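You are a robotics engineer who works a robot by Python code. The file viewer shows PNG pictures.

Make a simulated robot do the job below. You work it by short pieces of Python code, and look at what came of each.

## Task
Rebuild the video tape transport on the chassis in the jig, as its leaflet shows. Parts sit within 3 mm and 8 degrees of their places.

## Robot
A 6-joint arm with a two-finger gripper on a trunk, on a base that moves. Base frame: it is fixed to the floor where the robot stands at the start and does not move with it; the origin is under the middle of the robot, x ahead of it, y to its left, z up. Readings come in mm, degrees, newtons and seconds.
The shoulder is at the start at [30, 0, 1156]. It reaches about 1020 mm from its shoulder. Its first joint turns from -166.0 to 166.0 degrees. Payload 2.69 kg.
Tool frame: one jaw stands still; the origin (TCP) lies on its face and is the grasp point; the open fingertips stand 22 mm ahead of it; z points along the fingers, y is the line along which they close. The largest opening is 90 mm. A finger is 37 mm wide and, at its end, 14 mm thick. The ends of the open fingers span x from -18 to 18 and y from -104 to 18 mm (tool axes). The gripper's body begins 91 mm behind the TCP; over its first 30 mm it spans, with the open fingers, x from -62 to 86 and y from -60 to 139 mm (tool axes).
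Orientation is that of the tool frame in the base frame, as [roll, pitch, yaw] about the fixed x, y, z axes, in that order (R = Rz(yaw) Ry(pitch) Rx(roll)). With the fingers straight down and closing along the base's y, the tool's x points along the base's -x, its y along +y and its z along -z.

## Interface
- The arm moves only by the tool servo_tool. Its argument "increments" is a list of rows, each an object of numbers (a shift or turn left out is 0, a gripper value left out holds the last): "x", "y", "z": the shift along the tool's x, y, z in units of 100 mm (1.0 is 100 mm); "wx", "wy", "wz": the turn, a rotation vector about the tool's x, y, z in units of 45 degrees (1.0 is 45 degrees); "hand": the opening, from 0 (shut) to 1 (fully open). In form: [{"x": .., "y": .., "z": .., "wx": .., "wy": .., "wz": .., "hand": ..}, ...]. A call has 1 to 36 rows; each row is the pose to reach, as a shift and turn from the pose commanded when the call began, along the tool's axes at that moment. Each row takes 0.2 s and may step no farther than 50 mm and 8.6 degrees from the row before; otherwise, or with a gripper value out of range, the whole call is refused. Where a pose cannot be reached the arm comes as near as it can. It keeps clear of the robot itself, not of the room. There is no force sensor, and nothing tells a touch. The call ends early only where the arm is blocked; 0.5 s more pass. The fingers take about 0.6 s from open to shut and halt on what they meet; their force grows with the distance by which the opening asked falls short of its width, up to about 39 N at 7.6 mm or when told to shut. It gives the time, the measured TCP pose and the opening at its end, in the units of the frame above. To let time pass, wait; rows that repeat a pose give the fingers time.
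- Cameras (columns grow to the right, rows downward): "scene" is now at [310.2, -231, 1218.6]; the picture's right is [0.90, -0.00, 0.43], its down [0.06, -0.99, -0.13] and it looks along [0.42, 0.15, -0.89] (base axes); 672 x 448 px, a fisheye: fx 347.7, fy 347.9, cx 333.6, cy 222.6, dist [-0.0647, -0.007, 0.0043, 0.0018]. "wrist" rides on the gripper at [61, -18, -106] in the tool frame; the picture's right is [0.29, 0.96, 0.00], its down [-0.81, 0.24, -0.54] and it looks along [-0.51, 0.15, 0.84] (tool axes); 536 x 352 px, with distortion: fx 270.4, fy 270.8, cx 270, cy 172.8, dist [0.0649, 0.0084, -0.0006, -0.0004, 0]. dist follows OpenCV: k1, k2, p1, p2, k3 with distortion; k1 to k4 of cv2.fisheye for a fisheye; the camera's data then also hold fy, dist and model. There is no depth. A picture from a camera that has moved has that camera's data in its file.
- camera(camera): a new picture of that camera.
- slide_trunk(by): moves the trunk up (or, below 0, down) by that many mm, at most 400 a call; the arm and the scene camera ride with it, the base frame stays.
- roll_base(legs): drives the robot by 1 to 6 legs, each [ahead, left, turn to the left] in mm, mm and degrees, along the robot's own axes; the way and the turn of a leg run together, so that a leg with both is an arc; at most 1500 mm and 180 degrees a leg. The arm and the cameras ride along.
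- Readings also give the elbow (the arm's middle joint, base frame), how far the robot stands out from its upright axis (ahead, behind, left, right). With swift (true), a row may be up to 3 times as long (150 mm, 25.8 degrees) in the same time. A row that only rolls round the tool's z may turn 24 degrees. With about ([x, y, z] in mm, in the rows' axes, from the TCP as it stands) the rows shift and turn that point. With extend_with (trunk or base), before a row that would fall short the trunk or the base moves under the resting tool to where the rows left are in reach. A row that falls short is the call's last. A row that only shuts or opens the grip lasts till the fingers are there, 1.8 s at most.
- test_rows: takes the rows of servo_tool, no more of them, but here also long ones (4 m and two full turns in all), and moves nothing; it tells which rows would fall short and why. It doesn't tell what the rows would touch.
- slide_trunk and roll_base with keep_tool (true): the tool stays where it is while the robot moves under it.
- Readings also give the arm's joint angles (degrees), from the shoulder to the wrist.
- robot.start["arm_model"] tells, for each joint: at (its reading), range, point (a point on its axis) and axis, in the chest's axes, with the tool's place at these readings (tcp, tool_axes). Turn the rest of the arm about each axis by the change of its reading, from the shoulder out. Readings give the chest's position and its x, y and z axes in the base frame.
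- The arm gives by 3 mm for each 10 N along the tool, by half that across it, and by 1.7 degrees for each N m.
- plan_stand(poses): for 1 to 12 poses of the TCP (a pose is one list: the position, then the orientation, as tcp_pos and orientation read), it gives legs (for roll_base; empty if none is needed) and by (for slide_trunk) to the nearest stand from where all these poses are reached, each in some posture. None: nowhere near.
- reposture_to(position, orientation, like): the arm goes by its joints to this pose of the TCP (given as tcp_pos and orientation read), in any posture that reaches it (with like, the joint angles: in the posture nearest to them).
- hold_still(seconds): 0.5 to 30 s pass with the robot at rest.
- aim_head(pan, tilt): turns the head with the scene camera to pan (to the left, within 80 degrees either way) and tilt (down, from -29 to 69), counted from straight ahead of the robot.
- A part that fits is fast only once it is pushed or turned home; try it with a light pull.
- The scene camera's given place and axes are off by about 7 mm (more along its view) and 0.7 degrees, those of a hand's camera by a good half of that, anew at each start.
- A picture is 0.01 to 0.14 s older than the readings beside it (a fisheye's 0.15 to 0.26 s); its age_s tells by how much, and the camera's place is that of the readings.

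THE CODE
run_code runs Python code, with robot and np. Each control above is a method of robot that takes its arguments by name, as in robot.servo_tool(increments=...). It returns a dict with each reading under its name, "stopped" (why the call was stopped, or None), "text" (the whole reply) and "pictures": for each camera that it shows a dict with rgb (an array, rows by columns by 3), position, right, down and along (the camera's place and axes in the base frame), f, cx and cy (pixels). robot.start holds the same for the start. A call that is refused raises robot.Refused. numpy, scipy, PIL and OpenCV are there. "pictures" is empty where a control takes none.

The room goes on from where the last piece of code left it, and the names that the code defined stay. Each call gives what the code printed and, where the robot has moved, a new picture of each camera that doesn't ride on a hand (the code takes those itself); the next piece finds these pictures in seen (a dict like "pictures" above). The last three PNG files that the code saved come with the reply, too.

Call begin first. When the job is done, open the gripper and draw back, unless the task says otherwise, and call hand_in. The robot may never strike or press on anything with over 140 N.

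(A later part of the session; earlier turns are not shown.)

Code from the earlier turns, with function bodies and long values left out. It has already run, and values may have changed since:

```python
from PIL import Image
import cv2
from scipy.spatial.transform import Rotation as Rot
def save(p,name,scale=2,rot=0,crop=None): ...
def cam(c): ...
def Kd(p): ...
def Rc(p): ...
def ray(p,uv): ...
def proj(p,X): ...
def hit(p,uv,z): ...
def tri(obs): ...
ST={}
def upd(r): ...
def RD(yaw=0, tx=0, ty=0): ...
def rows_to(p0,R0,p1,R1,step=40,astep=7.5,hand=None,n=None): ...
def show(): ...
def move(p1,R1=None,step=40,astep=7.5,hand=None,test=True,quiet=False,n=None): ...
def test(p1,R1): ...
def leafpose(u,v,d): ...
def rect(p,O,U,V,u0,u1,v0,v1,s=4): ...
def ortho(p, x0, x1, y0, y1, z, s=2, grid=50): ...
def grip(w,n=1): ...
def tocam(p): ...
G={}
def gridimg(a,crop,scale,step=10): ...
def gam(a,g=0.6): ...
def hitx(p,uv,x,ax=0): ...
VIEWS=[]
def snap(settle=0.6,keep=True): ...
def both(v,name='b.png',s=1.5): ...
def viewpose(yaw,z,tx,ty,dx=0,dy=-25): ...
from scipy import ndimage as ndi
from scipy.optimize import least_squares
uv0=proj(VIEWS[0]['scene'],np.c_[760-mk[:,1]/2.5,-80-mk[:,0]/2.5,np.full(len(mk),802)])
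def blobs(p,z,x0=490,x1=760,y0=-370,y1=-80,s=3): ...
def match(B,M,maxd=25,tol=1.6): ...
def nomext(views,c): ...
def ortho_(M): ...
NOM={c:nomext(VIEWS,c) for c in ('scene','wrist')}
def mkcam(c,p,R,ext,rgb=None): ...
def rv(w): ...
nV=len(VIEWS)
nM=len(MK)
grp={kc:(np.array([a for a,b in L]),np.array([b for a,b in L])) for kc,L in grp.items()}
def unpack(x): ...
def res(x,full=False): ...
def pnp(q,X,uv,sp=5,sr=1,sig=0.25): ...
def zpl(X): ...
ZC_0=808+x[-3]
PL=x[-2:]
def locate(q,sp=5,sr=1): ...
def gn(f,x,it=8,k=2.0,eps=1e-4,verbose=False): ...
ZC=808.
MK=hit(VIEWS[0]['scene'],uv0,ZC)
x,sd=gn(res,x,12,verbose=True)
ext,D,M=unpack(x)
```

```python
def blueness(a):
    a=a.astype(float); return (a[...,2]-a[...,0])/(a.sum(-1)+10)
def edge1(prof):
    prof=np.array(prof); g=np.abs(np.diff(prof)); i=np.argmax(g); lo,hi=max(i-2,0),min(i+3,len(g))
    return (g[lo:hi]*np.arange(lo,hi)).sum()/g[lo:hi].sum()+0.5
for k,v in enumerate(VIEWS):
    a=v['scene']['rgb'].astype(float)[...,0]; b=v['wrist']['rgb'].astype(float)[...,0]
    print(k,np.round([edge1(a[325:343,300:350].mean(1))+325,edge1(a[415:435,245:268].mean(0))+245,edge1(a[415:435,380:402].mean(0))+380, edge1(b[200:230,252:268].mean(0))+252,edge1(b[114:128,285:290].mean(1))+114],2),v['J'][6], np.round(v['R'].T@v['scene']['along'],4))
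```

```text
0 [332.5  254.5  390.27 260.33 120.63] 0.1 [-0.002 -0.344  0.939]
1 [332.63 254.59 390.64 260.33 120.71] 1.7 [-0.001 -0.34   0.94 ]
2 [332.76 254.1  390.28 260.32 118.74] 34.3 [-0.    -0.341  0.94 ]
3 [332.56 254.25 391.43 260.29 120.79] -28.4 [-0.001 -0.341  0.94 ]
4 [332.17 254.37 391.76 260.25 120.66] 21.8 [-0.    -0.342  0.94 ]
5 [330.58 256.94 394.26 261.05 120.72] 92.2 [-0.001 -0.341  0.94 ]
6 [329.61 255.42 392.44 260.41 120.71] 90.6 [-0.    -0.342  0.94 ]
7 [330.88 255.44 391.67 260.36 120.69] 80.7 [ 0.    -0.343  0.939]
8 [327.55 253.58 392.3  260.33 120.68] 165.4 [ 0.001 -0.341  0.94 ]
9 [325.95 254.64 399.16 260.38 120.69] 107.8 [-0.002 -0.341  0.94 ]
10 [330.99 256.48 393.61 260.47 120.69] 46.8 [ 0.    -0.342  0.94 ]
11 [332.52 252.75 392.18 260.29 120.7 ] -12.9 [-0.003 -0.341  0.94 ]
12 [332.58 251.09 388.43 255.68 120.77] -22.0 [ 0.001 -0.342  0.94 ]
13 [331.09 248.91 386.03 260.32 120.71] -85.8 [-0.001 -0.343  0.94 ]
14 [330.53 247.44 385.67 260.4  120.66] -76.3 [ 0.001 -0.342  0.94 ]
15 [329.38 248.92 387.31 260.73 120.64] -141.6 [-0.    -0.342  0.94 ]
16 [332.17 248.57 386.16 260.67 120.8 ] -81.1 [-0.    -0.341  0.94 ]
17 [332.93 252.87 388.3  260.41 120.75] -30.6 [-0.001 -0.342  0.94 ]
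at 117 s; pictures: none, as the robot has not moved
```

```python
nx=len(x)
def res2(y,full=False):
    x=y[:nx]; E=y[nx:].reshape(nV,6)
    ext,D,M=unpack(x); out=[]
    for (k,c),(idx,uv) in grp.items():
        v=VIEWS[k]; e=ext[c]
        if c=='scene': e=(e[0]+E[k,:3],rv(E[k,3:])@e[1])
        q=mkcam(c,v['p']+D[k,:3],rv(D[k,3:])@v['R'],e)
        out.append((np.atleast_2d(proj(q,M[idx]))-uv).ravel()/0.1)
    if full: return out
    out.append((D[:,:3]/0.7).ravel()); out.append((D[:,3:]/0.15).ravel())
    out.append((E[:,:3]/0.8).ravel()); out.append((E[:,3:]/0.2).ravel())
    out.append(x[:12]/np.array([5,5,7,.7,.7,.7,2.5,2.5,3,.4,.4,.4]))
    return np.concatenate(out)
y,sd=gn(res2,np.r_[x,np.zeros(6*nV)],12,k=3,verbose=True)
x=y[:nx];E=y[nx:].reshape(nV,6)
ext,D,M=unpack(x)
print('ext',x[:12]); print(sd[:12]); print('plane',x[-3:],sd[nx-3:nx]); print(D.std(0)); print(E)
print([round(float(np.sqrt(np.median(o**2))*0.1*1.48),2) for o in res2(y,True)])
```

```text
0 1331.2743408394176 1.1838680117096883
1 159.48860265560057 0.14880231796833202
2 147.57760902192152 0.0265465090714054
3 147.33900688341706 0.005960357875971621
4 147.33062722421013 0.0012952590002620378
ext [-3.64   3.563 -5.399 -0.028 -0.39   0.055 -0.513  0.294  5.764  0.204  0.139  0.06 ]
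[0.337 0.412 1.414 0.062 0.086 0.177 0.403 0.348 1.512 0.043 0.104 0.156]
plane [ 6.908 -0.097  0.01 ] [1.088 0.076 0.075]
[0.663 0.482 0.554 0.054 0.053 0.057]
[[ 0.162  0.631  0.049  0.025 -0.034  0.021]
 [-0.035  0.638  0.015  0.001  0.04   0.002]
 [ 0.157  0.837 -0.06   0.031  0.003  0.008]
 [-0.045 -0.111  0.089 -0.146  0.027  0.003]
 [ 0.233  0.235  0.093 -0.024  0.049  0.012]
 [ 0.787 -0.043 -0.334  0.048  0.079  0.006]
 [ 0.812 -0.379  0.013  0.057  0.014  0.053]
 [ 0.9   -0.242  0.369  0.075 -0.055  0.003]
 [ 0.461 -1.353 -0.2   -0.007 -0.022  0.004]
 [ 0.307 -0.591 -0.015  0.072  0.084  0.012]
 [ 0.578 -0.17  -0.106 -0.024  0.042  0.034]
 [-0.415  0.087 -0.045 -0.102  0.015 -0.076]
 [-0.413  0.677  0.019  0.005 -0.048 -0.059]
 [-0.855 -0.077  0.034 -0.012 -0.061 -0.02 ]
 [-1.101 -0.352  0.052 -0.018 -0.036 -0.03 ]
 [-0.954 -0.727  0.068  0.058  0.031  0.023]
 [-0.397  0.41  -0.032  0.015 -0.127 -0.01 ]
 [-0.405  0.425 -0.074 -0.062  0.024  0.027]]
[0.04, 0.05, 0.07, 0.06, 0.07, 0.07, 0.05, 0.05, 0.06, 0.06, 0.06, 0.06, 0.08, 0.07, 0.09, 0.05, 0.07, 0.04, 0.07, 0.05, 0.06, 0.06, 0.07, 0.05, 0.08, 0.05, 0.06, 0.05, 0.05, 0.05, 0.05, 0.03, 0.09, 0.04, 0.07, 0.03]
at 117 s; pictures: none, as the robot has not moved
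```

```python
MK=M.copy(); ZC=float(808+x[-3]); PL=x[-2:].copy(); EXT=ext
CAMS=[]
for k,v in enumerate(VIEWS):
    for c in ('scene','wrist'):
        e=ext[c]
        if c=='scene': e=(e[0]+E[k,:3],rv(E[k,3:])@e[1])
        q=mkcam(c,v['p']+D[k,:3],rv(D[k,3:])@v['R'],e,v[c]['rgb']); q['c']=c; CAMS.append(q)
print(EXT, ZC, PL)
# masks of the hand
def handmask():
    mw=np.ones((352,536),np.uint8); ms=np.ones((448,672),np.uint8)
    cv2.fillPoly(mw,[np.array([(276,115),(300,118),(320,145),(332,188),(358,195),(368,240),(422,352),(252,352),(254,170)])],0)
    cv2.fillPoly(mw,[np.array([(0,45),(25,70),(40,140),(32,215),(0,220)])],0)
    cv2.fillPoly(mw,[np.array([(0,292),(28,320),(28,352),(0,352)])],0)
    cv2.fillPoly(ms,[np.array([(260,326),(388,326),(402,448),(242,448)])],0)
    yy,xx=np.mgrid[:448,:672]; ms[np.hypot(xx-333.6,yy-222.6)>335]=0
    for m in (mw,ms): m[:3]=0;m[-3:]=0;m[:,:3]=0;m[:,-3:]=0
    return dict(wrist=mw,scene=ms)
HM=handmask()
def samp(q,X,mask=True):
    sh=X.shape[:-1]; Xf=X.reshape(-1,3)
    uv=np.atleast_2d(proj(q,Xf)).astype(np.float32)
    front=((Xf-q['position'])@q['along']>5)
    a=np.stack([ndi.map_coordinates(q['rgb'][...,i].astype(np.float32),[uv[:,1],uv[:,0]],order=1,cval=np.nan) for i in range(3)],-1)
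    if mask:
        m=ndi.map_coordinates(HM['scene' if q['model']=='fisheye' else 'wrist'],[uv[:,1],uv[:,0]],order=0,cval=0)
        a[m==0]=np.nan
    a[~front]=np.nan
    return a.reshape(sh+(3,))
import warnings; warnings.filterwarnings('ignore')
def hp(g,s):
    ok=~np.isnan(g); g0=np.where(ok,g,0)
    return g-cv2.GaussianBlur(g0,(0,0),s)/np.maximum(cv2.GaussianBlur(ok.astype(np.float32),(0,0),s),1e-3)
for (xa,xb,ya,yb) in ((740,800,-260,-140),(560,590,-470,-380),(470,495,-230,-130)):
  xx,yy=np.meshgrid(np.arange(xa,xb,1.),np.arange(ya,yb,1.))
  sc=[]
  zs=np.arange(780,800,1.)
  for z in zs:
    S=np.array([hp(samp(q,np.dstack([xx,yy,np.full_like(xx,z)]))[...,0],4) for q in CAMS])
    sc.append(np.nanmean(np.nanmedian(S,0)**2))
  print(zs[np.argmax(sc)],np.round(sc,1))
```

```text
{'scene': (array([ -3.822,  83.478, -67.79 ]), array([[-1.   ,  0.001,  0.006],
       [-0.003, -0.94 , -0.342],
       [ 0.006, -0.342,  0.94 ]])), 'wrist': (array([  60.566,  -18.183, -100.809]), array([[ 0.289, -0.81 , -0.51 ],
       [ 0.957,  0.243,  0.157],
       [-0.003, -0.533,  0.846]]))} 814.9081787484092 [-0.097  0.01 ]
780.0 [34.4 34.  32.5 30.3 27.5 24.4 21.2 18.1 15.3 12.7 10.5  8.7  7.3  6.2  5.4  4.8  4.3  3.9  3.7  3.4]
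781.0 [19.3 19.4 18.9 18.2 17.3 16.2 14.9 13.4 11.7 10.2  9.   7.9  6.8  5.9  5.2  4.6  4.1  3.7  3.3  3. ]
782.0 [193.4 199.5 200.  196.  185.1 168.2 148.7 126.7 108.6  91.5  79.2  67.2  59.6  52.1  47.3  41.9  37.6  33.8  30.9  29. ]
at 117 s; pictures: none, as the robot has not moved
```

```python
ZT=780.5
ang=np.radians(12.0)
nz=np.array([-PL[0]/100,-PL[1]/100,1.]); nz/=np.linalg.norm(nz)
cY=np.array([np.cos(ang),np.sin(ang),0]); cY-=nz*(nz@cY); cY/=np.linalg.norm(cY); cX=np.cross(cY,nz)
CO=np.array([620,-228,ZC]); CR=np.array([cX,cY,nz]).T
def c2w(X): return np.array(X,float)@CR.T+CO
def w2c(X): return (np.array(X,float)-CO)@CR
def median_ortho(cams,x0,x1,y0,y1,z,s):
    xx,yy=np.meshgrid(np.arange(x0,x1,1/s),np.arange(y1,y0,-1/s))
    X=c2w(np.dstack([xx,yy,np.full_like(xx,z)]))
    S=np.array([samp(q,X) for q in cams])
    return np.nan_to_num(np.nanmedian(S,0)).astype(np.uint8)
def ticks(a,x0,y1,s,step=20):
    a=a.copy();h,w=a.shape[:2]
    for X in np.arange(np.ceil(x0/step)*step,x0+w/s,step):
        c=int(round((X-x0)*s)); cv2.line(a,(c,0),(c,8),(255,0,0),1); cv2.putText(a,'%g'%X,(c-12,20),0,0.4,(255,0,0),1)
    for Y in np.arange(np.floor(y1/step)*step,y1-h/s,-step):
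        c=int(round((y1-Y)*s)); cv2.line(a,(0,c),(8,c),(255,0,0),1); cv2.putText(a,'%g'%Y,(10,c+4),0,0.4,(255,0,0),1)
    return a
MO=median_ortho(CAMS,-130,130,-110,110,0,5)
Image.fromarray(ticks(MO,-130,110,5)).save('m.png')
```

```text
at 117 s; pictures: m.png
```

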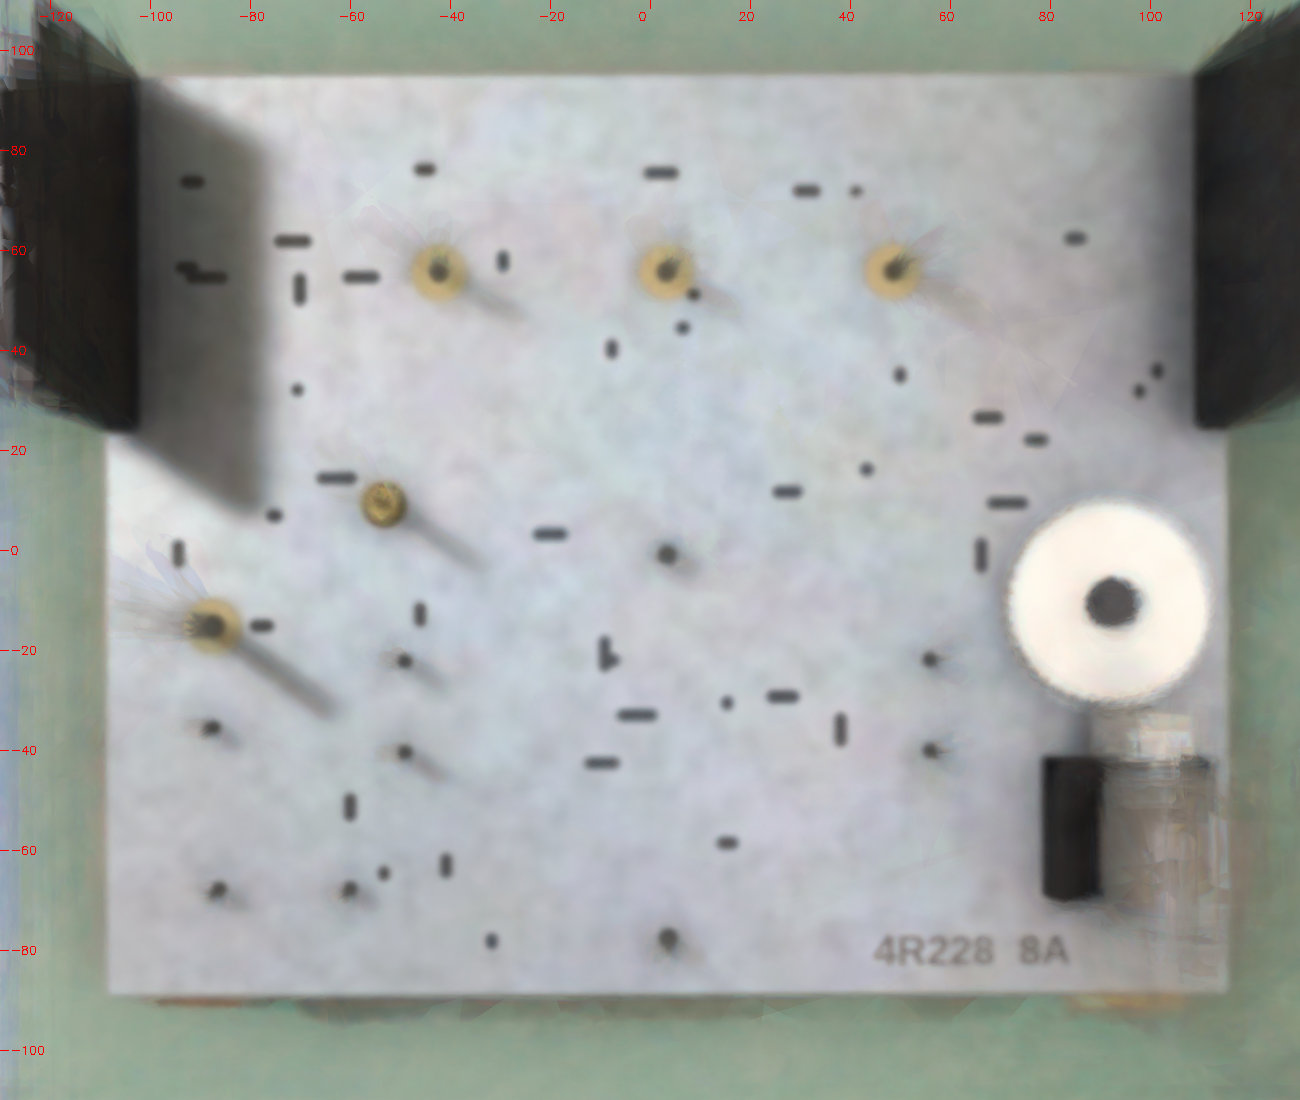

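```python
plan=[([600,-250,1100],12),([520,-120,1000],12),([700,-300,1050],12),([560,-370,1000],12),([720,-140,980],12),([560,-250,1150],12),([600,-250,905],12)]
n0=len(VIEWS)
for p_,yw in plan:
    move(np.array(p_,float),RD(yw),quiet=True); v=snap(1.0)
for k in range(n0,len(VIEWS)):
    v=VIEWS[k]
    for c in ('scene','wrist'):
        q=mkcam(c,v['p'],v['R'],EXT[c],v[c]['rgb'])
        B=blobs(q,ZC); m=match(B,MK,maxd=8)
        print(k,c,len(m),end=' ')
        if len(m)>=6: grp[(k,c)]=(np.array([i for i,j in m]),np.array([proj(q,B[j,:3]) for i,j in m]))
    print()
Dold,Eold,nold=D,E,nV
nV=len(VIEWS); nx=12+6*nV+2*nM+3
MKcur=MK.copy(); ZC=808.
x=np.r_[x[:12],Dold.ravel(),np.zeros(6*(nV-nold)),np.zeros(2*nM),x[-3:]]
y,sd=gn(res2,np.r_[x,Eold.ravel(),np.zeros(6*(nV-nold))],10,k=3,verbose=True)
x=y[:nx];E=y[nx:].reshape(nV,6)
ext,D,M=unpack(x)
print('ext',x[:12]); print(sd[:12]); print('plane',x[-3:],sd[nx-3:nx]); print(D[nold:]); print('scale',M[:,:2].std(0)/MKcur[:,:2].std(0))
```

```text
18 scene 33 18 wrist 31 
19 scene 30 19 wrist 34 
20 scene 32 20 wrist 25 
21 scene 26 21 wrist 8 
22 scene 35 22 wrist 0 
23 scene 32 23 wrist 25 
24 scene 37 24 wrist 26 
0 1425.6338774473215 1.647482307301289
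1 196.93774994722182 0.29826620498737544
2 191.48026888495627 0.06943116566798323
3 191.33410838081153 0.019788865191359268
4 191.32820423282752 0.005316730149192523
5 191.32790379469452 0.0013879602636181123
ext [-3.481  3.177 -3.934 -0.013 -0.356 -0.006 -1.008  0.529  7.518  0.198  0.175  0.007]
[0.289 0.277 1.158 0.055 0.068 0.124 0.255 0.256 1.166 0.04  0.074 0.108]
plane [ 6.91  -0.111 -0.008] [1.092 0.071 0.069]
[[-0.466 -0.172 -0.228 -0.065 -0.008 -0.165]
 [-0.003  0.48   0.429  0.061  0.067  0.069]
 [-0.639 -0.623 -0.25  -0.006 -0.045 -0.086]
 [ 0.31  -0.36   0.427 -0.083  0.049 -0.193]
 [ 0.073  0.335  0.188  0.052  0.061  0.041]
 [ 0.12   0.362  0.103  0.121 -0.177  0.025]
 [-0.328 -0.185  0.239  0.058 -0.084  0.042]]
scale [0.993 0.992]
at 138 s; pictures: scene
```

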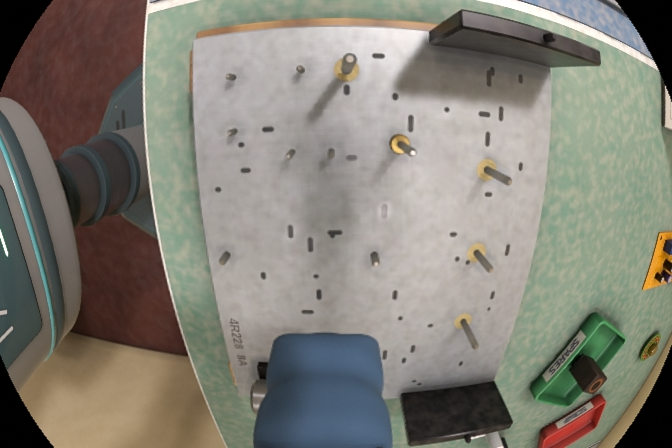

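```python
MK=M.copy(); ZC=float(808+x[-3]); PL=x[-2:].copy(); EXT=ext
CAMS=[]
for k,v in enumerate(VIEWS):
    for c in ('scene','wrist'):
        e=ext[c]
        if c=='scene': e=(e[0]+E[k,:3],rv(E[k,3:])@e[1])
        q=mkcam(c,v['p']+D[k,:3],rv(D[k,3:])@v['R'],e,v[c]['rgb']); q['c']=c; q['k']=k; CAMS.append(q)
CO=c2w([3.4,3.2,0]); CO[2]=ZC+PL[0]*(CO[0]-625)/100+PL[1]*(CO[1]+222)/100
ang=np.radians(12.08)
nz=np.array([-PL[0]/100,-PL[1]/100,1.]); nz/=np.linalg.norm(nz)
cY=np.array([np.cos(ang),np.sin(ang),0]); cY-=nz*(nz@cY); cY/=np.linalg.norm(cY); cX=np.cross(cY,nz); CR=np.array([cX,cY,nz]).T
NEAR=[q for q in CAMS if q['position'][2]<1110]
MO=median_ortho(NEAR,-130,130,-110,110,0,5)
Image.fromarray(ticks(MO,-130,110,5)).save('m.png')
PIN0=dict(cream=(-45,52),idler=(0,52),black=(45,52),d1=(0,-4),d2=(0,-80),gl1=(-52,-25),gl2=(-52,-43),gr1=(52,-25),gr2=(52,-43),ac1=(-89,-71),ac2=(-63,-71),pv=(-90,-18),pv2=(-90,-38),caps=(-56,6))
def side(q,base,hw=6,z0=-3,z1=20,s=8,frame=c2w):
    B=frame([base[0],base[1],0]); d=q['position']-B; d[2]=0
    up=frame([0,0,1])-frame([0,0,0]); t=np.cross(up,d); t/=np.linalg.norm(t)
    uu,zz=np.meshgrid(np.arange(-hw,hw+1e-6,1/s),np.arange(z1,z0,-1/s))
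    return samp(q,B+uu[...,None]*t+zz[...,None]*up),t
def obliq(q,base):
    d=q['position']-c2w([base[0],base[1],0]); return np.degrees(np.arctan2(np.hypot(d[0],d[1]),d[2])),np.linalg.norm(d)
g=MO.astype(float).mean(2)
PIN={}
for n,(a,b) in PIN0.items():
    c,r=int((a+130)*5),int((110-b)*5); w=g[r-14:r+15,c-14:c+15]; w=np.clip(np.percentile(w,25)-w,0,None)
    cy,cx=ndi.center_of_mass(w); PIN[n]=np.array([(c-14+cx)/5-130,110-(r-14+cy)/5]); print(n,PIN[n])
```

```text
cream [-45.271  52.072]
idler [-0.082 52.278]
black [45.    52.448]
d1 [ 0.022 -3.939]
d2 [  0.226 -80.139]
gl1 [-52.116 -25.14 ]
gl2 [-52.006 -43.216]
gr1 [ 52.217 -24.824]
gr2 [ 52.265 -42.896]
ac1 [-89.079 -70.564]
ac2 [-62.95  -70.463]
pv [-89.864 -18.303]
pv2 [-90.237 -38.361]
caps [-54.338   4.619]
at 138 s; pictures: m.png
```

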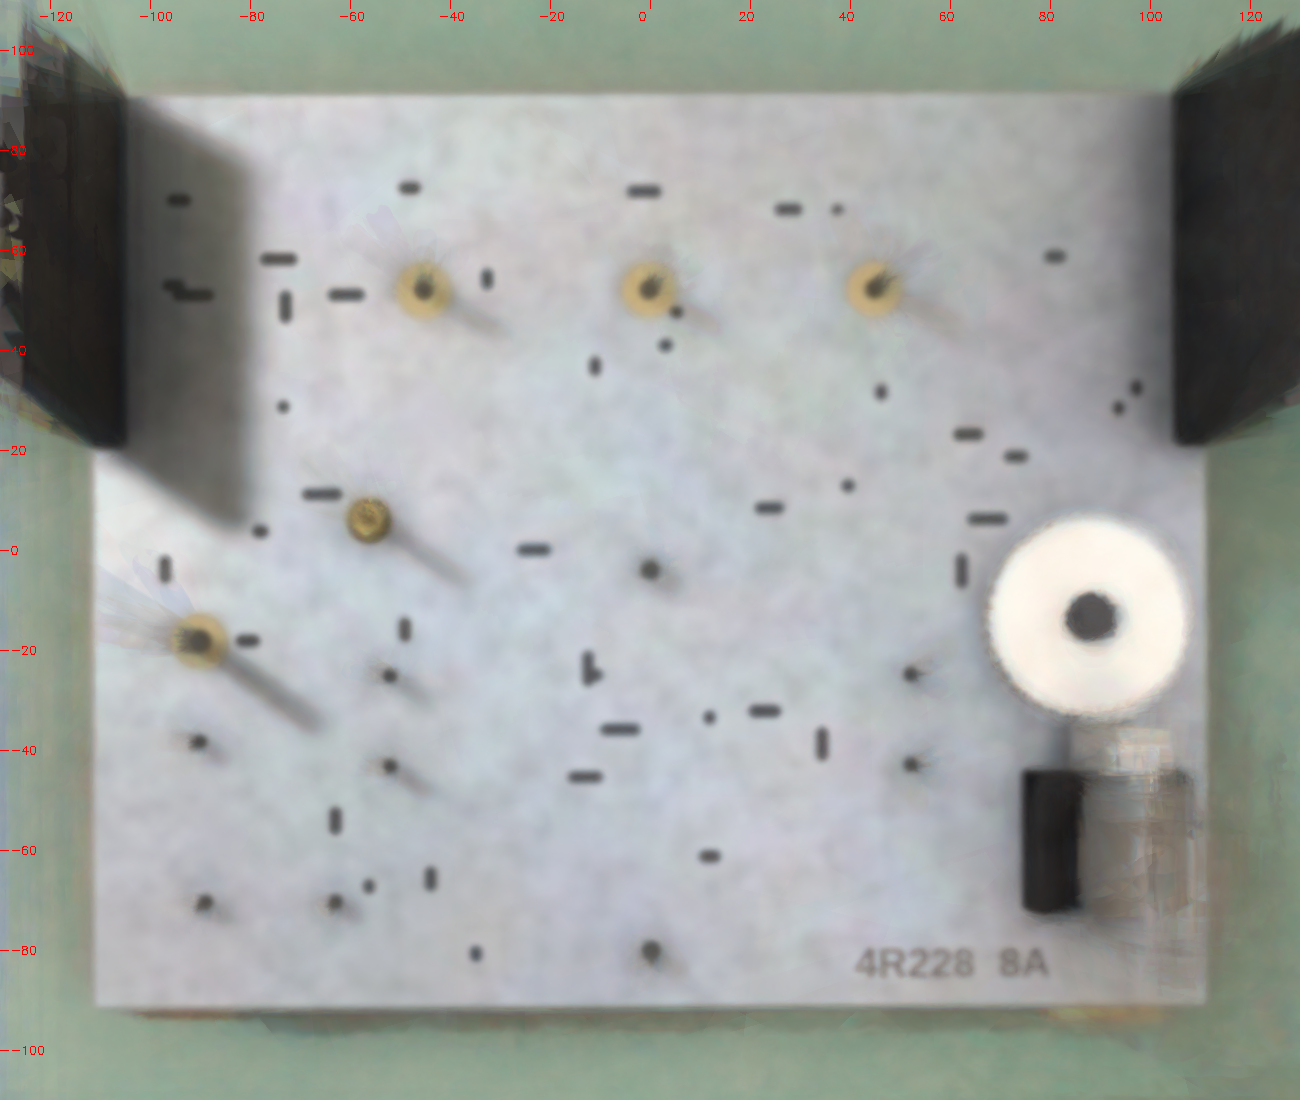

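```python
NOMP=dict(cream=(-45,52),idler=(0,52),black=(45,52),d1=(0,-4),d2=(0,-80),gl1=(-52,-25),gl2=(-52,-43),gr1=(52,-25),gr2=(52,-43),ac1=(-89,-70),ac2=(-63,-70),pv=(-90,-18),pv2=(-90,-38))
a_=np.array([complex(*PIN[n]) for n in NOMP]); b_=np.array([complex(*NOMP[n]) for n in NOMP])
co=np.linalg.lstsq(np.c_[b_,np.ones(len(b_))],a_,rcond=None)[0]; print(abs(co[0]),np.degrees(np.angle(co[0])),co[1],np.abs(a_-b_*co[0]-co[1]).round(2))
CO=c2w([co[1].real,co[1].imag,0]); CR=CR@rv([0,0,np.degrees(np.angle(co[0]))])
PINS={n:np.array(v,float)*abs(co[0]) for n,v in NOMP.items()}; PINS['caps']=np.array([-56.1,6])
MKC=w2c(MK); print(CO,CR)
def pinstrip(base,z1,z0=-3,n=5,s=8,cams=None):
    L=[]
    for q in (cams or CAMS):
        ob,d=obliq(q,base); a,t=side(q,base,6,z0,z1,s)
        if np.isnan(a).any(): continue
        L.append((np.sin(np.radians(ob))*q['f']/d,a))
    L.sort(key=lambda t:-t[0])
    a=np.hstack([a for _,a in L[:n]]).astype(np.uint8).copy()
    for z in range(int(np.ceil(z0/5)*5),int(z1),5):
        r=int((z1-z)*s); cv2.line(a,(0,r),(8,r),(255,0,0),1); cv2.putText(a,str(z),(10,r+4),0,0.4,(255,0,0),1)
    return a
A=np.hstack([pinstrip(PINS[n],55,n=3) for n in ('cream','idler','black','pv','caps')])
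B=np.hstack([pinstrip(PINS[n],22,n=3) for n in ('d1','gl1','gr2','ac1','pv2')])
Image.fromarray(np.vstack([A,B])).save('m.png')
```

```text
1.0030924295118362 0.19076088879830685 (0.021640839490554266+0.06648016371028642j) [0.02 0.09 0.07 0.01 0.08 0.07 0.03 0.05 0.06 0.13 0.1  0.33 0.11]
[ 623.907 -230.668  814.911] [[ 0.213  0.977  0.001]
 [-0.977  0.213  0.   ]
 [-0.    -0.001  1.   ]]
at 138 s; pictures: m.png
```

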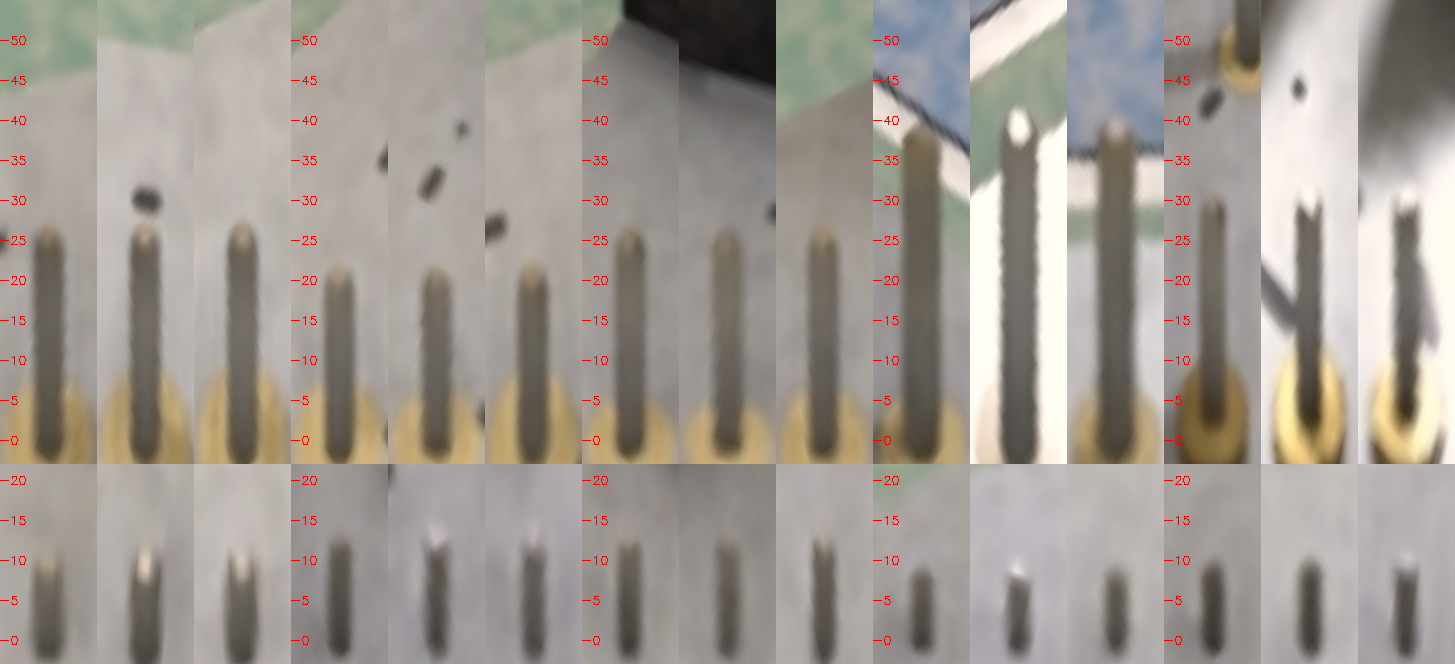

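```python
dPs=NOM['scene'][1].T@(EXT['scene'][0]-NOM['scene'][0]); dRs=NOM['scene'][1].T@EXT['scene'][1]
def fixscene(q):
    o=dict(q); Q=ortho_(Rc(q)); o['position']=q['position']+Q@dPs; Q=Q@dRs; o.update(right=Q[:,0],down=Q[:,1],along=Q[:,2]); return o
WT=mkcam('wrist',np.zeros(3),np.eye(3),EXT['wrist'])
Ss=[G[('s',w)] for w in (0,15,30,45,62,90)]
SA=dict(Ss[0]); 
for k in ('position','right','down','along'): SA[k]=np.mean([s_[k] for s_ in Ss],0)
SA=fixscene(SA); print(SA['position'],WT['position'])
print(tri([(WT,(207,245)),(SA,(65,207))]))
print(tri([(WT,(181,230)),(SA,(83,218))]))
print(tri([(WT,(157,219)),(SA,(97,229))]))
print(tri([(WT,(163,156)),(SA,(41,269))]))
for xx in (13,):
  for w,a,b in ((0,(221,183),(268,152)),(15,(191,166),(231,134)),(30,(163,156),(198,121)),(62,(94,137),(118,98))):
    A=hitx(WT,a,xx);B=hitx(WT,b,xx); print(w,A,B,np.linalg.norm(A-B),np.degrees(np.arctan2(B[1]-A[1],B[2]-A[2])))
print('fixed pad', hitx(WT,(281,124),14), hitx(WT,(290,218),14), hitx(WT,(259,286),-14),hitx(WT,(262,175),-14))
print('fixed pad y0', [hitx(WT,uv,0,1) for uv in ((281,124),(290,218),(259,286),(262,175))])
def sym(uvw,uvs):
    f=lambda t:np.r_[proj(WT,t)-uvw,proj(SA,t*[-1,1,1])-uvs]
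    s=least_squares(f,np.array([10.,-10,10])); return s.x,s.fun.round(1)
print('bulb0',sym((256,140),(59,110)))
print('bulb15',sym((216,125),(79,140)))
print('bulb30',sym((180,114),(95,165)))
print('padfront15',sym((231,134),(70,142)),'30',sym((198,121),(86,165)),'62',sym((118,98),(117,215)))
print('padrear',sym((221,183),(65,207)),sym((191,166),(83,218)),sym((163,156),(97,229)))
```

```text
[ -46.654   29.109 -103.22 ] [ 60.072 -17.948 -99.056]
(array([-14.599, -18.741, -33.204]), [array([-2.9,  1.2]), array([-2.7, -2.4])])
(array([-14.899, -28.747, -28.618]), [array([-2.9,  1.2]), array([-2.4, -2.3])])
(array([-15.015, -37.837, -25.599]), [array([-2.7,  1.2]), array([-2.1, -2. ])])
(array([ 11.672, -38.104, -25.621]), [array([-2.8,  0.8]), array([-1.7, -1.5])])
0 [ 13.    -18.477 -33.402] [13.    -4.19  -6.198] 30.72678880404725 27.706621012393075
15 [ 13.    -28.355 -28.483] [ 13.    -19.595   0.628] 30.40025875039245 16.747481182569455
30 [ 13.    -37.018 -26.845] [ 13.    -33.402   4.112] 31.168159589709635 6.662857604110208
62 [ 13.    -56.233 -25.852] [ 13.    -63.132   4.473] 31.100306175543057 -12.816715839402596
fixed pad [14.     1.961 24.11 ] [ 14.      1.9   -43.102] [-14.      1.046 -44.95 ] [-14.      0.522  19.745]
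fixed pad y0 [array([18.539,  0.   , 11.977]), array([ 18.411,   0.   , -48.459]), array([ -9.922,   0.   , -47.929]), array([-11.906,   0.   ,  16.386])]
bulb0 (array([16.343, -8.873, -0.563]), array([ 3.1, -4.9, -3.1,  3.4]))
bulb15 (array([ 15.983, -25.437,   4.14 ]), array([ 3.2, -5.2, -3.4,  4.1]))
bulb30 (array([ 15.483, -39.99 ,   6.336]), array([ 3.4, -5.5, -3.7,  4.8]))
padfront15 (array([ 16.537, -19.226,  -4.816]), array([ 1.3, -2.1, -1.3,  1.6])) 30 (array([ 16.355, -32.289,  -1.55 ]), array([ 1. , -1.7, -1.1,  1.4])) 62 (array([ 15.396, -60.98 ,  -0.167]), array([ 0.4, -0.7, -0.4,  0.7]))
padrear (array([ 15.435, -18.3  , -35.789]), array([ 1.1, -1.9, -1. ,  1.6])) (array([ 15.856, -27.689, -31.805]), array([ 0.9, -1.7, -0.9,  1.6])) (array([ 15.839, -35.954, -29.693]), array([ 1.4, -2.6, -1.5,  2.7]))
at 138 s; pictures: none, as the robot has not moved
```

```python
def RC(yaw=0,tx=0,ty=0):
    # tool orientation in chassis terms: yaw 0 => tool x = -Y, tool y = -X (fixed jaw on the left)
    return CR@rv([0,0,90+yaw])@np.diag([-1.,1,-1])@rv([tx,ty,0])
print(RC(0)-RD(12.27))
def locate(q,sp=3,sr=0.6,maxd=8):
    B=blobs(q,CO[2],CO[0]-135,CO[0]+135,CO[1]-145,CO[1]+145); MKw=c2w(MKC); m=match(B,MKw,maxd)
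    if len(m)<5: return None
    uv=np.array([proj(q,B[j,:3]) for i,j in m]); idx=np.array([i for i,j in m])
    o,y,e=pnp(q,MKw[idx],uv,sp,sr,0.1)
    ok=np.linalg.norm(proj(o,MKw[idx])-uv,axis=1)<0.5
    if ok.sum()>=5: o,y,e=pnp(q,MKw[idx[ok]],uv[ok],sp,sr,0.1)
    o['n']=int(ok.sum()); o['e']=e; o['y']=y
    return o
def toolof(q):
    Rt=Rc(q)@EXT['wrist'][1].T; return q['position']-Rt@EXT['wrist'][0],Rt
def intool(q,pt,Rt):
    o=dict(q); o['position']=Rt.T@(q['position']-pt)
    for k in ('right','down','along'): o[k]=Rt.T@q[k]
    return o
move(c2w([-130,-50,130]),RC(0))
upd(robot.aim_head(pan=-32,tilt=45))
v=snap(1.0,False); both(v)
qw=locate(mkcam('wrist',v['p'],v['R'],EXT['wrist'],v['wrist']['rgb'])); print(qw['n'],qw['e'],qw['y'])
qs=locate(fixscene(v['scene']),maxd=15); print(qs['n'],qs['e'],qs['y'])
```

```text
[[ 0.    -0.    -0.001]
 [-0.    -0.    -0.   ]
 [ 0.001  0.     0.   ]]
t 139.5 tcp [548.0, -117.5, 945.5] ori [-179.9, 0.4, -167.7] w 90.0 J [-21.5, 25.1, 0.0, 129.5, -0.6, 25.0, 21.7] stop None
   err [ 0.4 -3.2  0.5]
30 0.07092548038175849 [-0.731  0.03   0.497  0.159 -0.066  0.006]
33 0.06625921207155104 [-1.907  1.479 -0.204 -0.052 -0.084  0.044]
at 142 s; pictures: scene, b.png
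```

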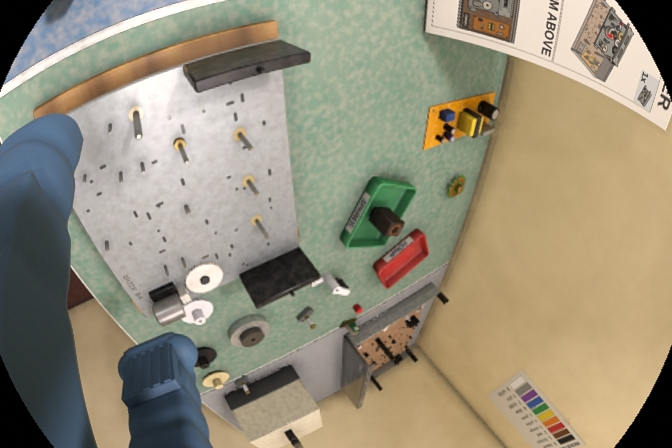

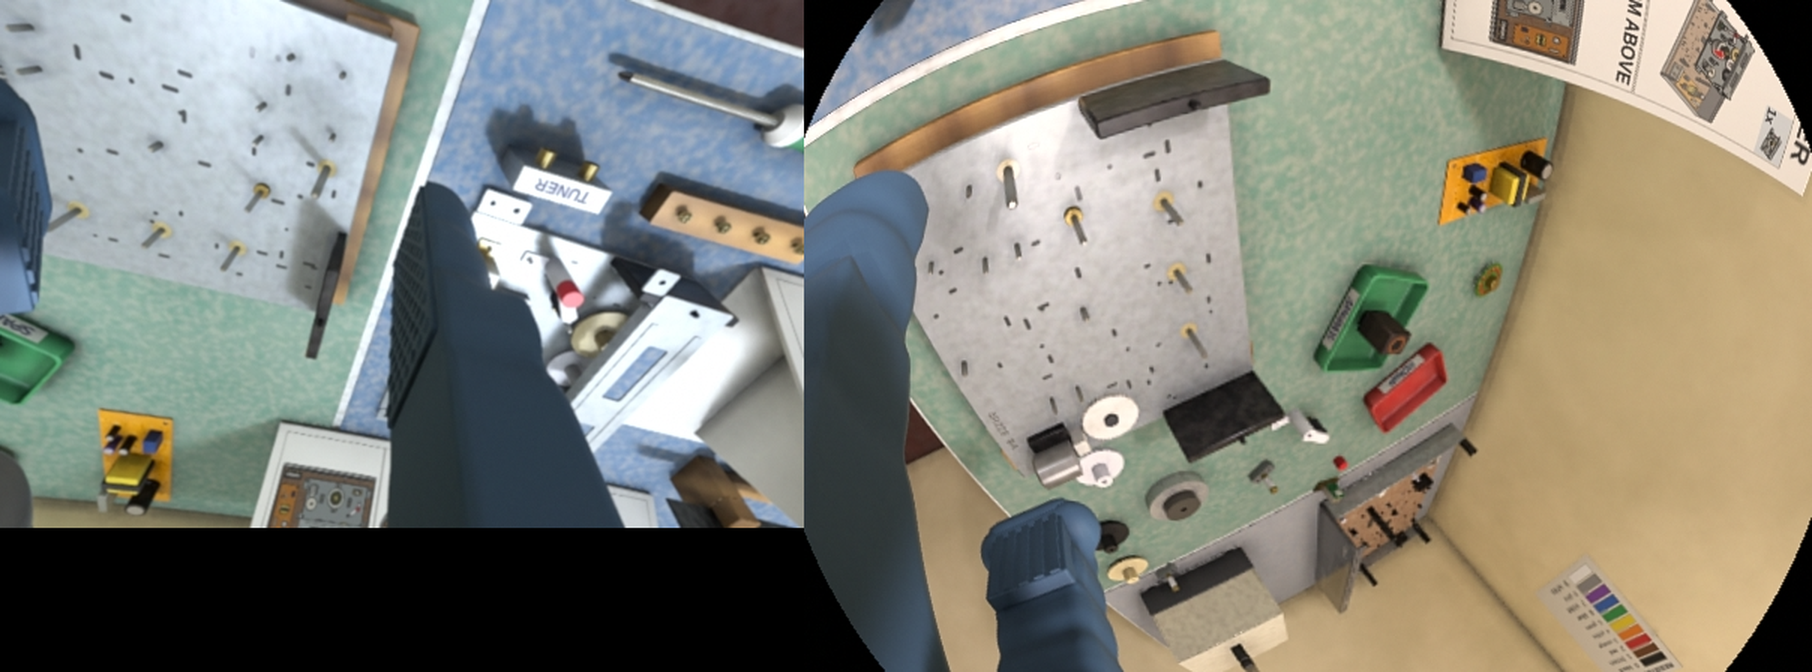

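```python
JV={}
def jv(key):
    v=snap(0.8,False)
    qw=locate(mkcam('wrist',v['p'],v['R'],EXT['wrist'],v['wrist']['rgb']))
    qs=locate(fixscene(v['scene']),maxd=15)
    if qw is None or qs is None: print(key,'fail',qw is None,qs is None); return
    pt,Rt=toolof(qw); JV[key]=(intool(qw,pt,Rt),intool(qs,pt,Rt)); print(key,qw['n'],qs['n'],round(qs['e'],2),JV[key][1]['position'],JV[key][1]['along'])
move(c2w([-160,-50,130]),RC(0),quiet=True)
upd(robot.aim_head(pan=-36,tilt=55))
for w in (45,15): grip(w); jv((-36,55,w))
move(c2w([-140,60,130]),RC(0),quiet=True)
upd(robot.aim_head(pan=36,tilt=55))
for w in (15,45): grip(w); jv((36,55,w))
```

```text
(-36, 55, 45) 8 33 0.07 [ -45.266   30.795 -103.568] [-0.332 -0.821  0.465]
(-36, 55, 15) 15 31 0.08 [ -45.261   30.524 -103.887] [-0.332 -0.82   0.466]
(36, 55, 15) 10 32 0.1 [ 39.993  30.819 -98.746] [ 0.341 -0.821  0.457]
(36, 55, 45) 10 31 0.09 [ 40.393  30.666 -98.788] [ 0.34  -0.821  0.459]
at 153 s; pictures: scene
```

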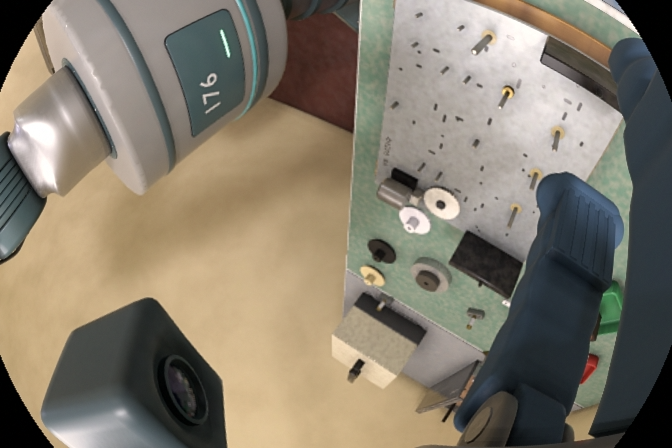

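```python
def prof(q,x,y0=-75,y1=25,z0=-50,z1=35,s=5):
    yy,zz=np.meshgrid(np.arange(y0,y1,1/s),np.arange(z0,z1,1/s))
    a=np.nan_to_num(samp(q,np.dstack([np.full_like(yy,x),yy,zz]),False)); a=gam(a,0.6).copy()
    for Y in range(int(np.ceil(y0/10)*10),y1,10):
        c=int((Y-y0)*s); cv2.putText(a,str(Y),(c-10,12),0,0.4,(255,255,0),1)
        for Z in range(int(np.ceil(z0/10)*10),z1,10):
            r=int((Z-z0)*s); cv2.circle(a,(c,r),1,(255,0,0),-1)
            if c<55: cv2.putText(a,str(Z),(2,r+4),0,0.4,(255,255,0),1)
    return a
rows_=[]
for w in (15,45):
    rows_.append(np.hstack([prof(JV[(36,55,w)][0],14),prof(JV[(36,55,w)][1],14),prof(JV[(-36,55,w)][1],-14)]))
Image.fromarray(np.vstack(rows_)).save('m.png')
Image.fromarray(np.hstack([gridimg(gam(JV[(36,55,45)][1]['rgb']),(520,20,672,320),4),gridimg(gam(JV[(-36,55,45)][1]['rgb']),(0,20,152,320),4)])).save('g.png')
```

```text
at 153 s; pictures: m.png, g.png
```

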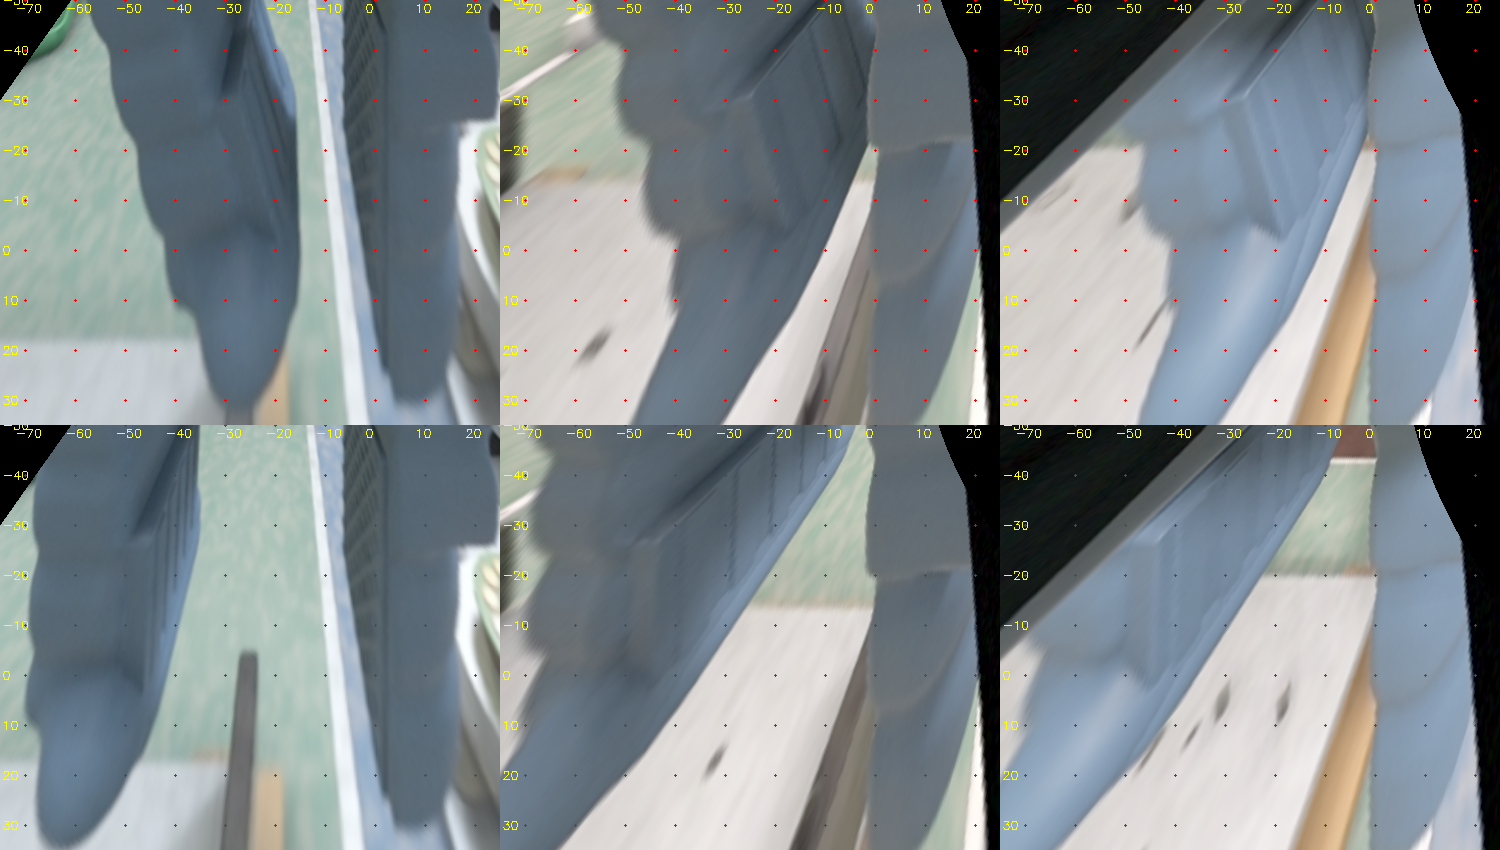

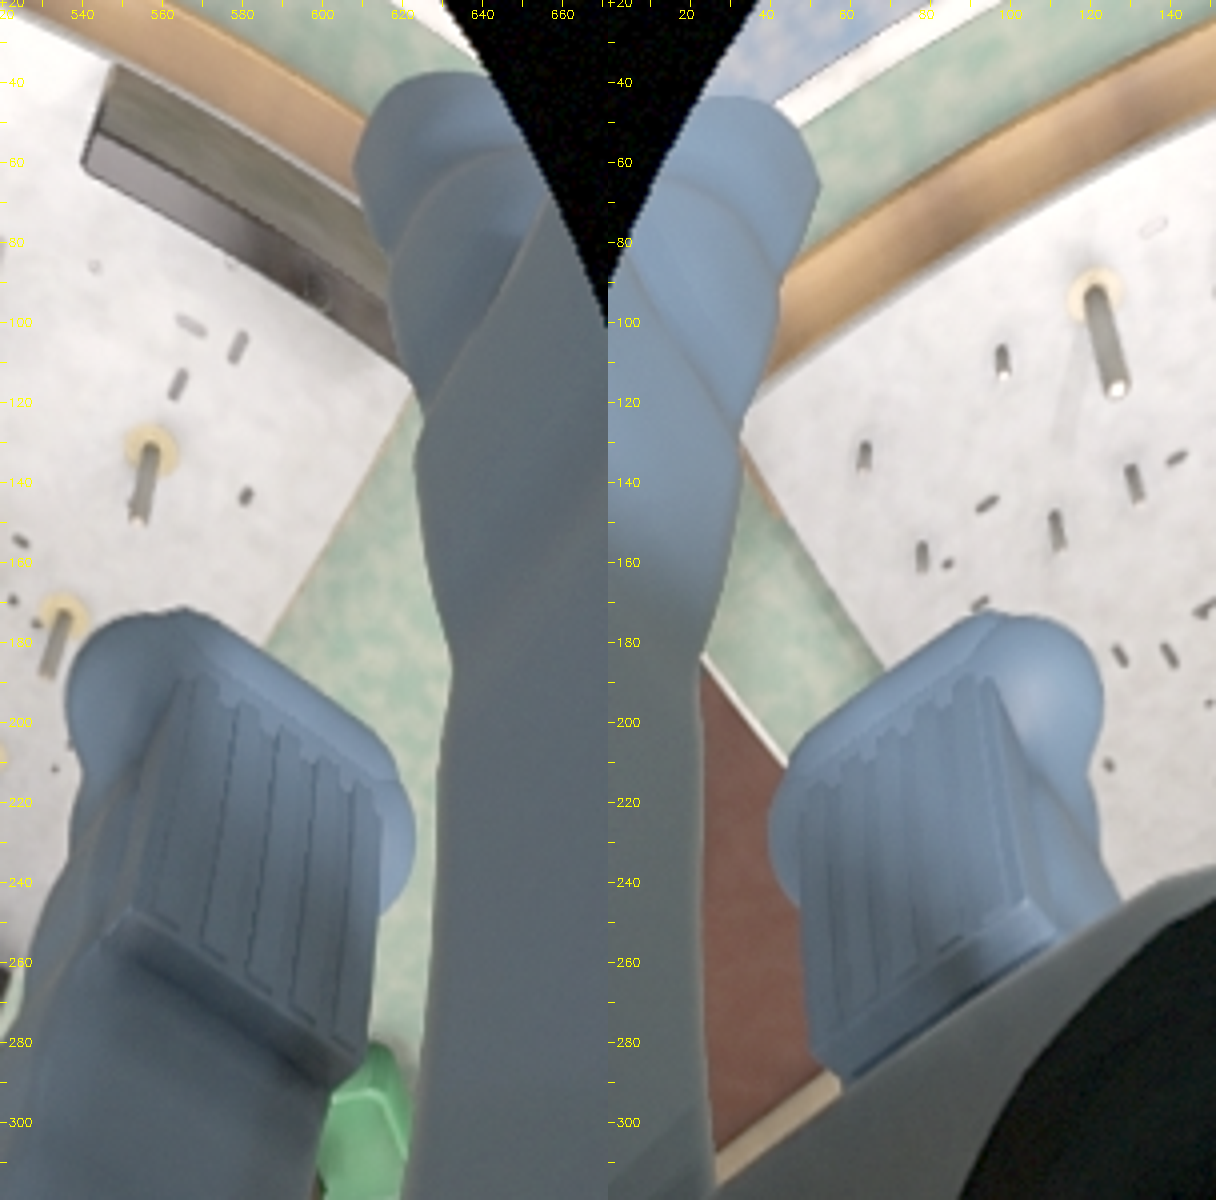

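```python
upd(robot.aim_head(pan=0,tilt=20)); grip(90)
move(c2w([250,0,220]),RC(0),quiet=True)
va=snap(1.0,False)
move(c2w([330,100,220]),RC(0),quiet=True)
vb=snap(1.0,False)
def cams_of(v):
    return mkcam('wrist',v['p'],v['R'],EXT['wrist'],v['wrist']['rgb']),mkcam('scene',v['p'],v['R'],EXT['scene'],v['scene']['rgb'])
Image.fromarray(np.hstack([gridimg(va['scene']['rgb'],(200,0,672,448),1.8,20),gridimg(vb['scene']['rgb'],(100,0,572,448),1.8,20)])).save('g.png')
# wall pins from the side
A=np.hstack([pinstrip(b,75,30,n=6) for b in ((-108,56),(108,56))])
Image.fromarray(A).save('m.png')
```

```text
at 162 s; pictures: scene, g.png, m.png
```

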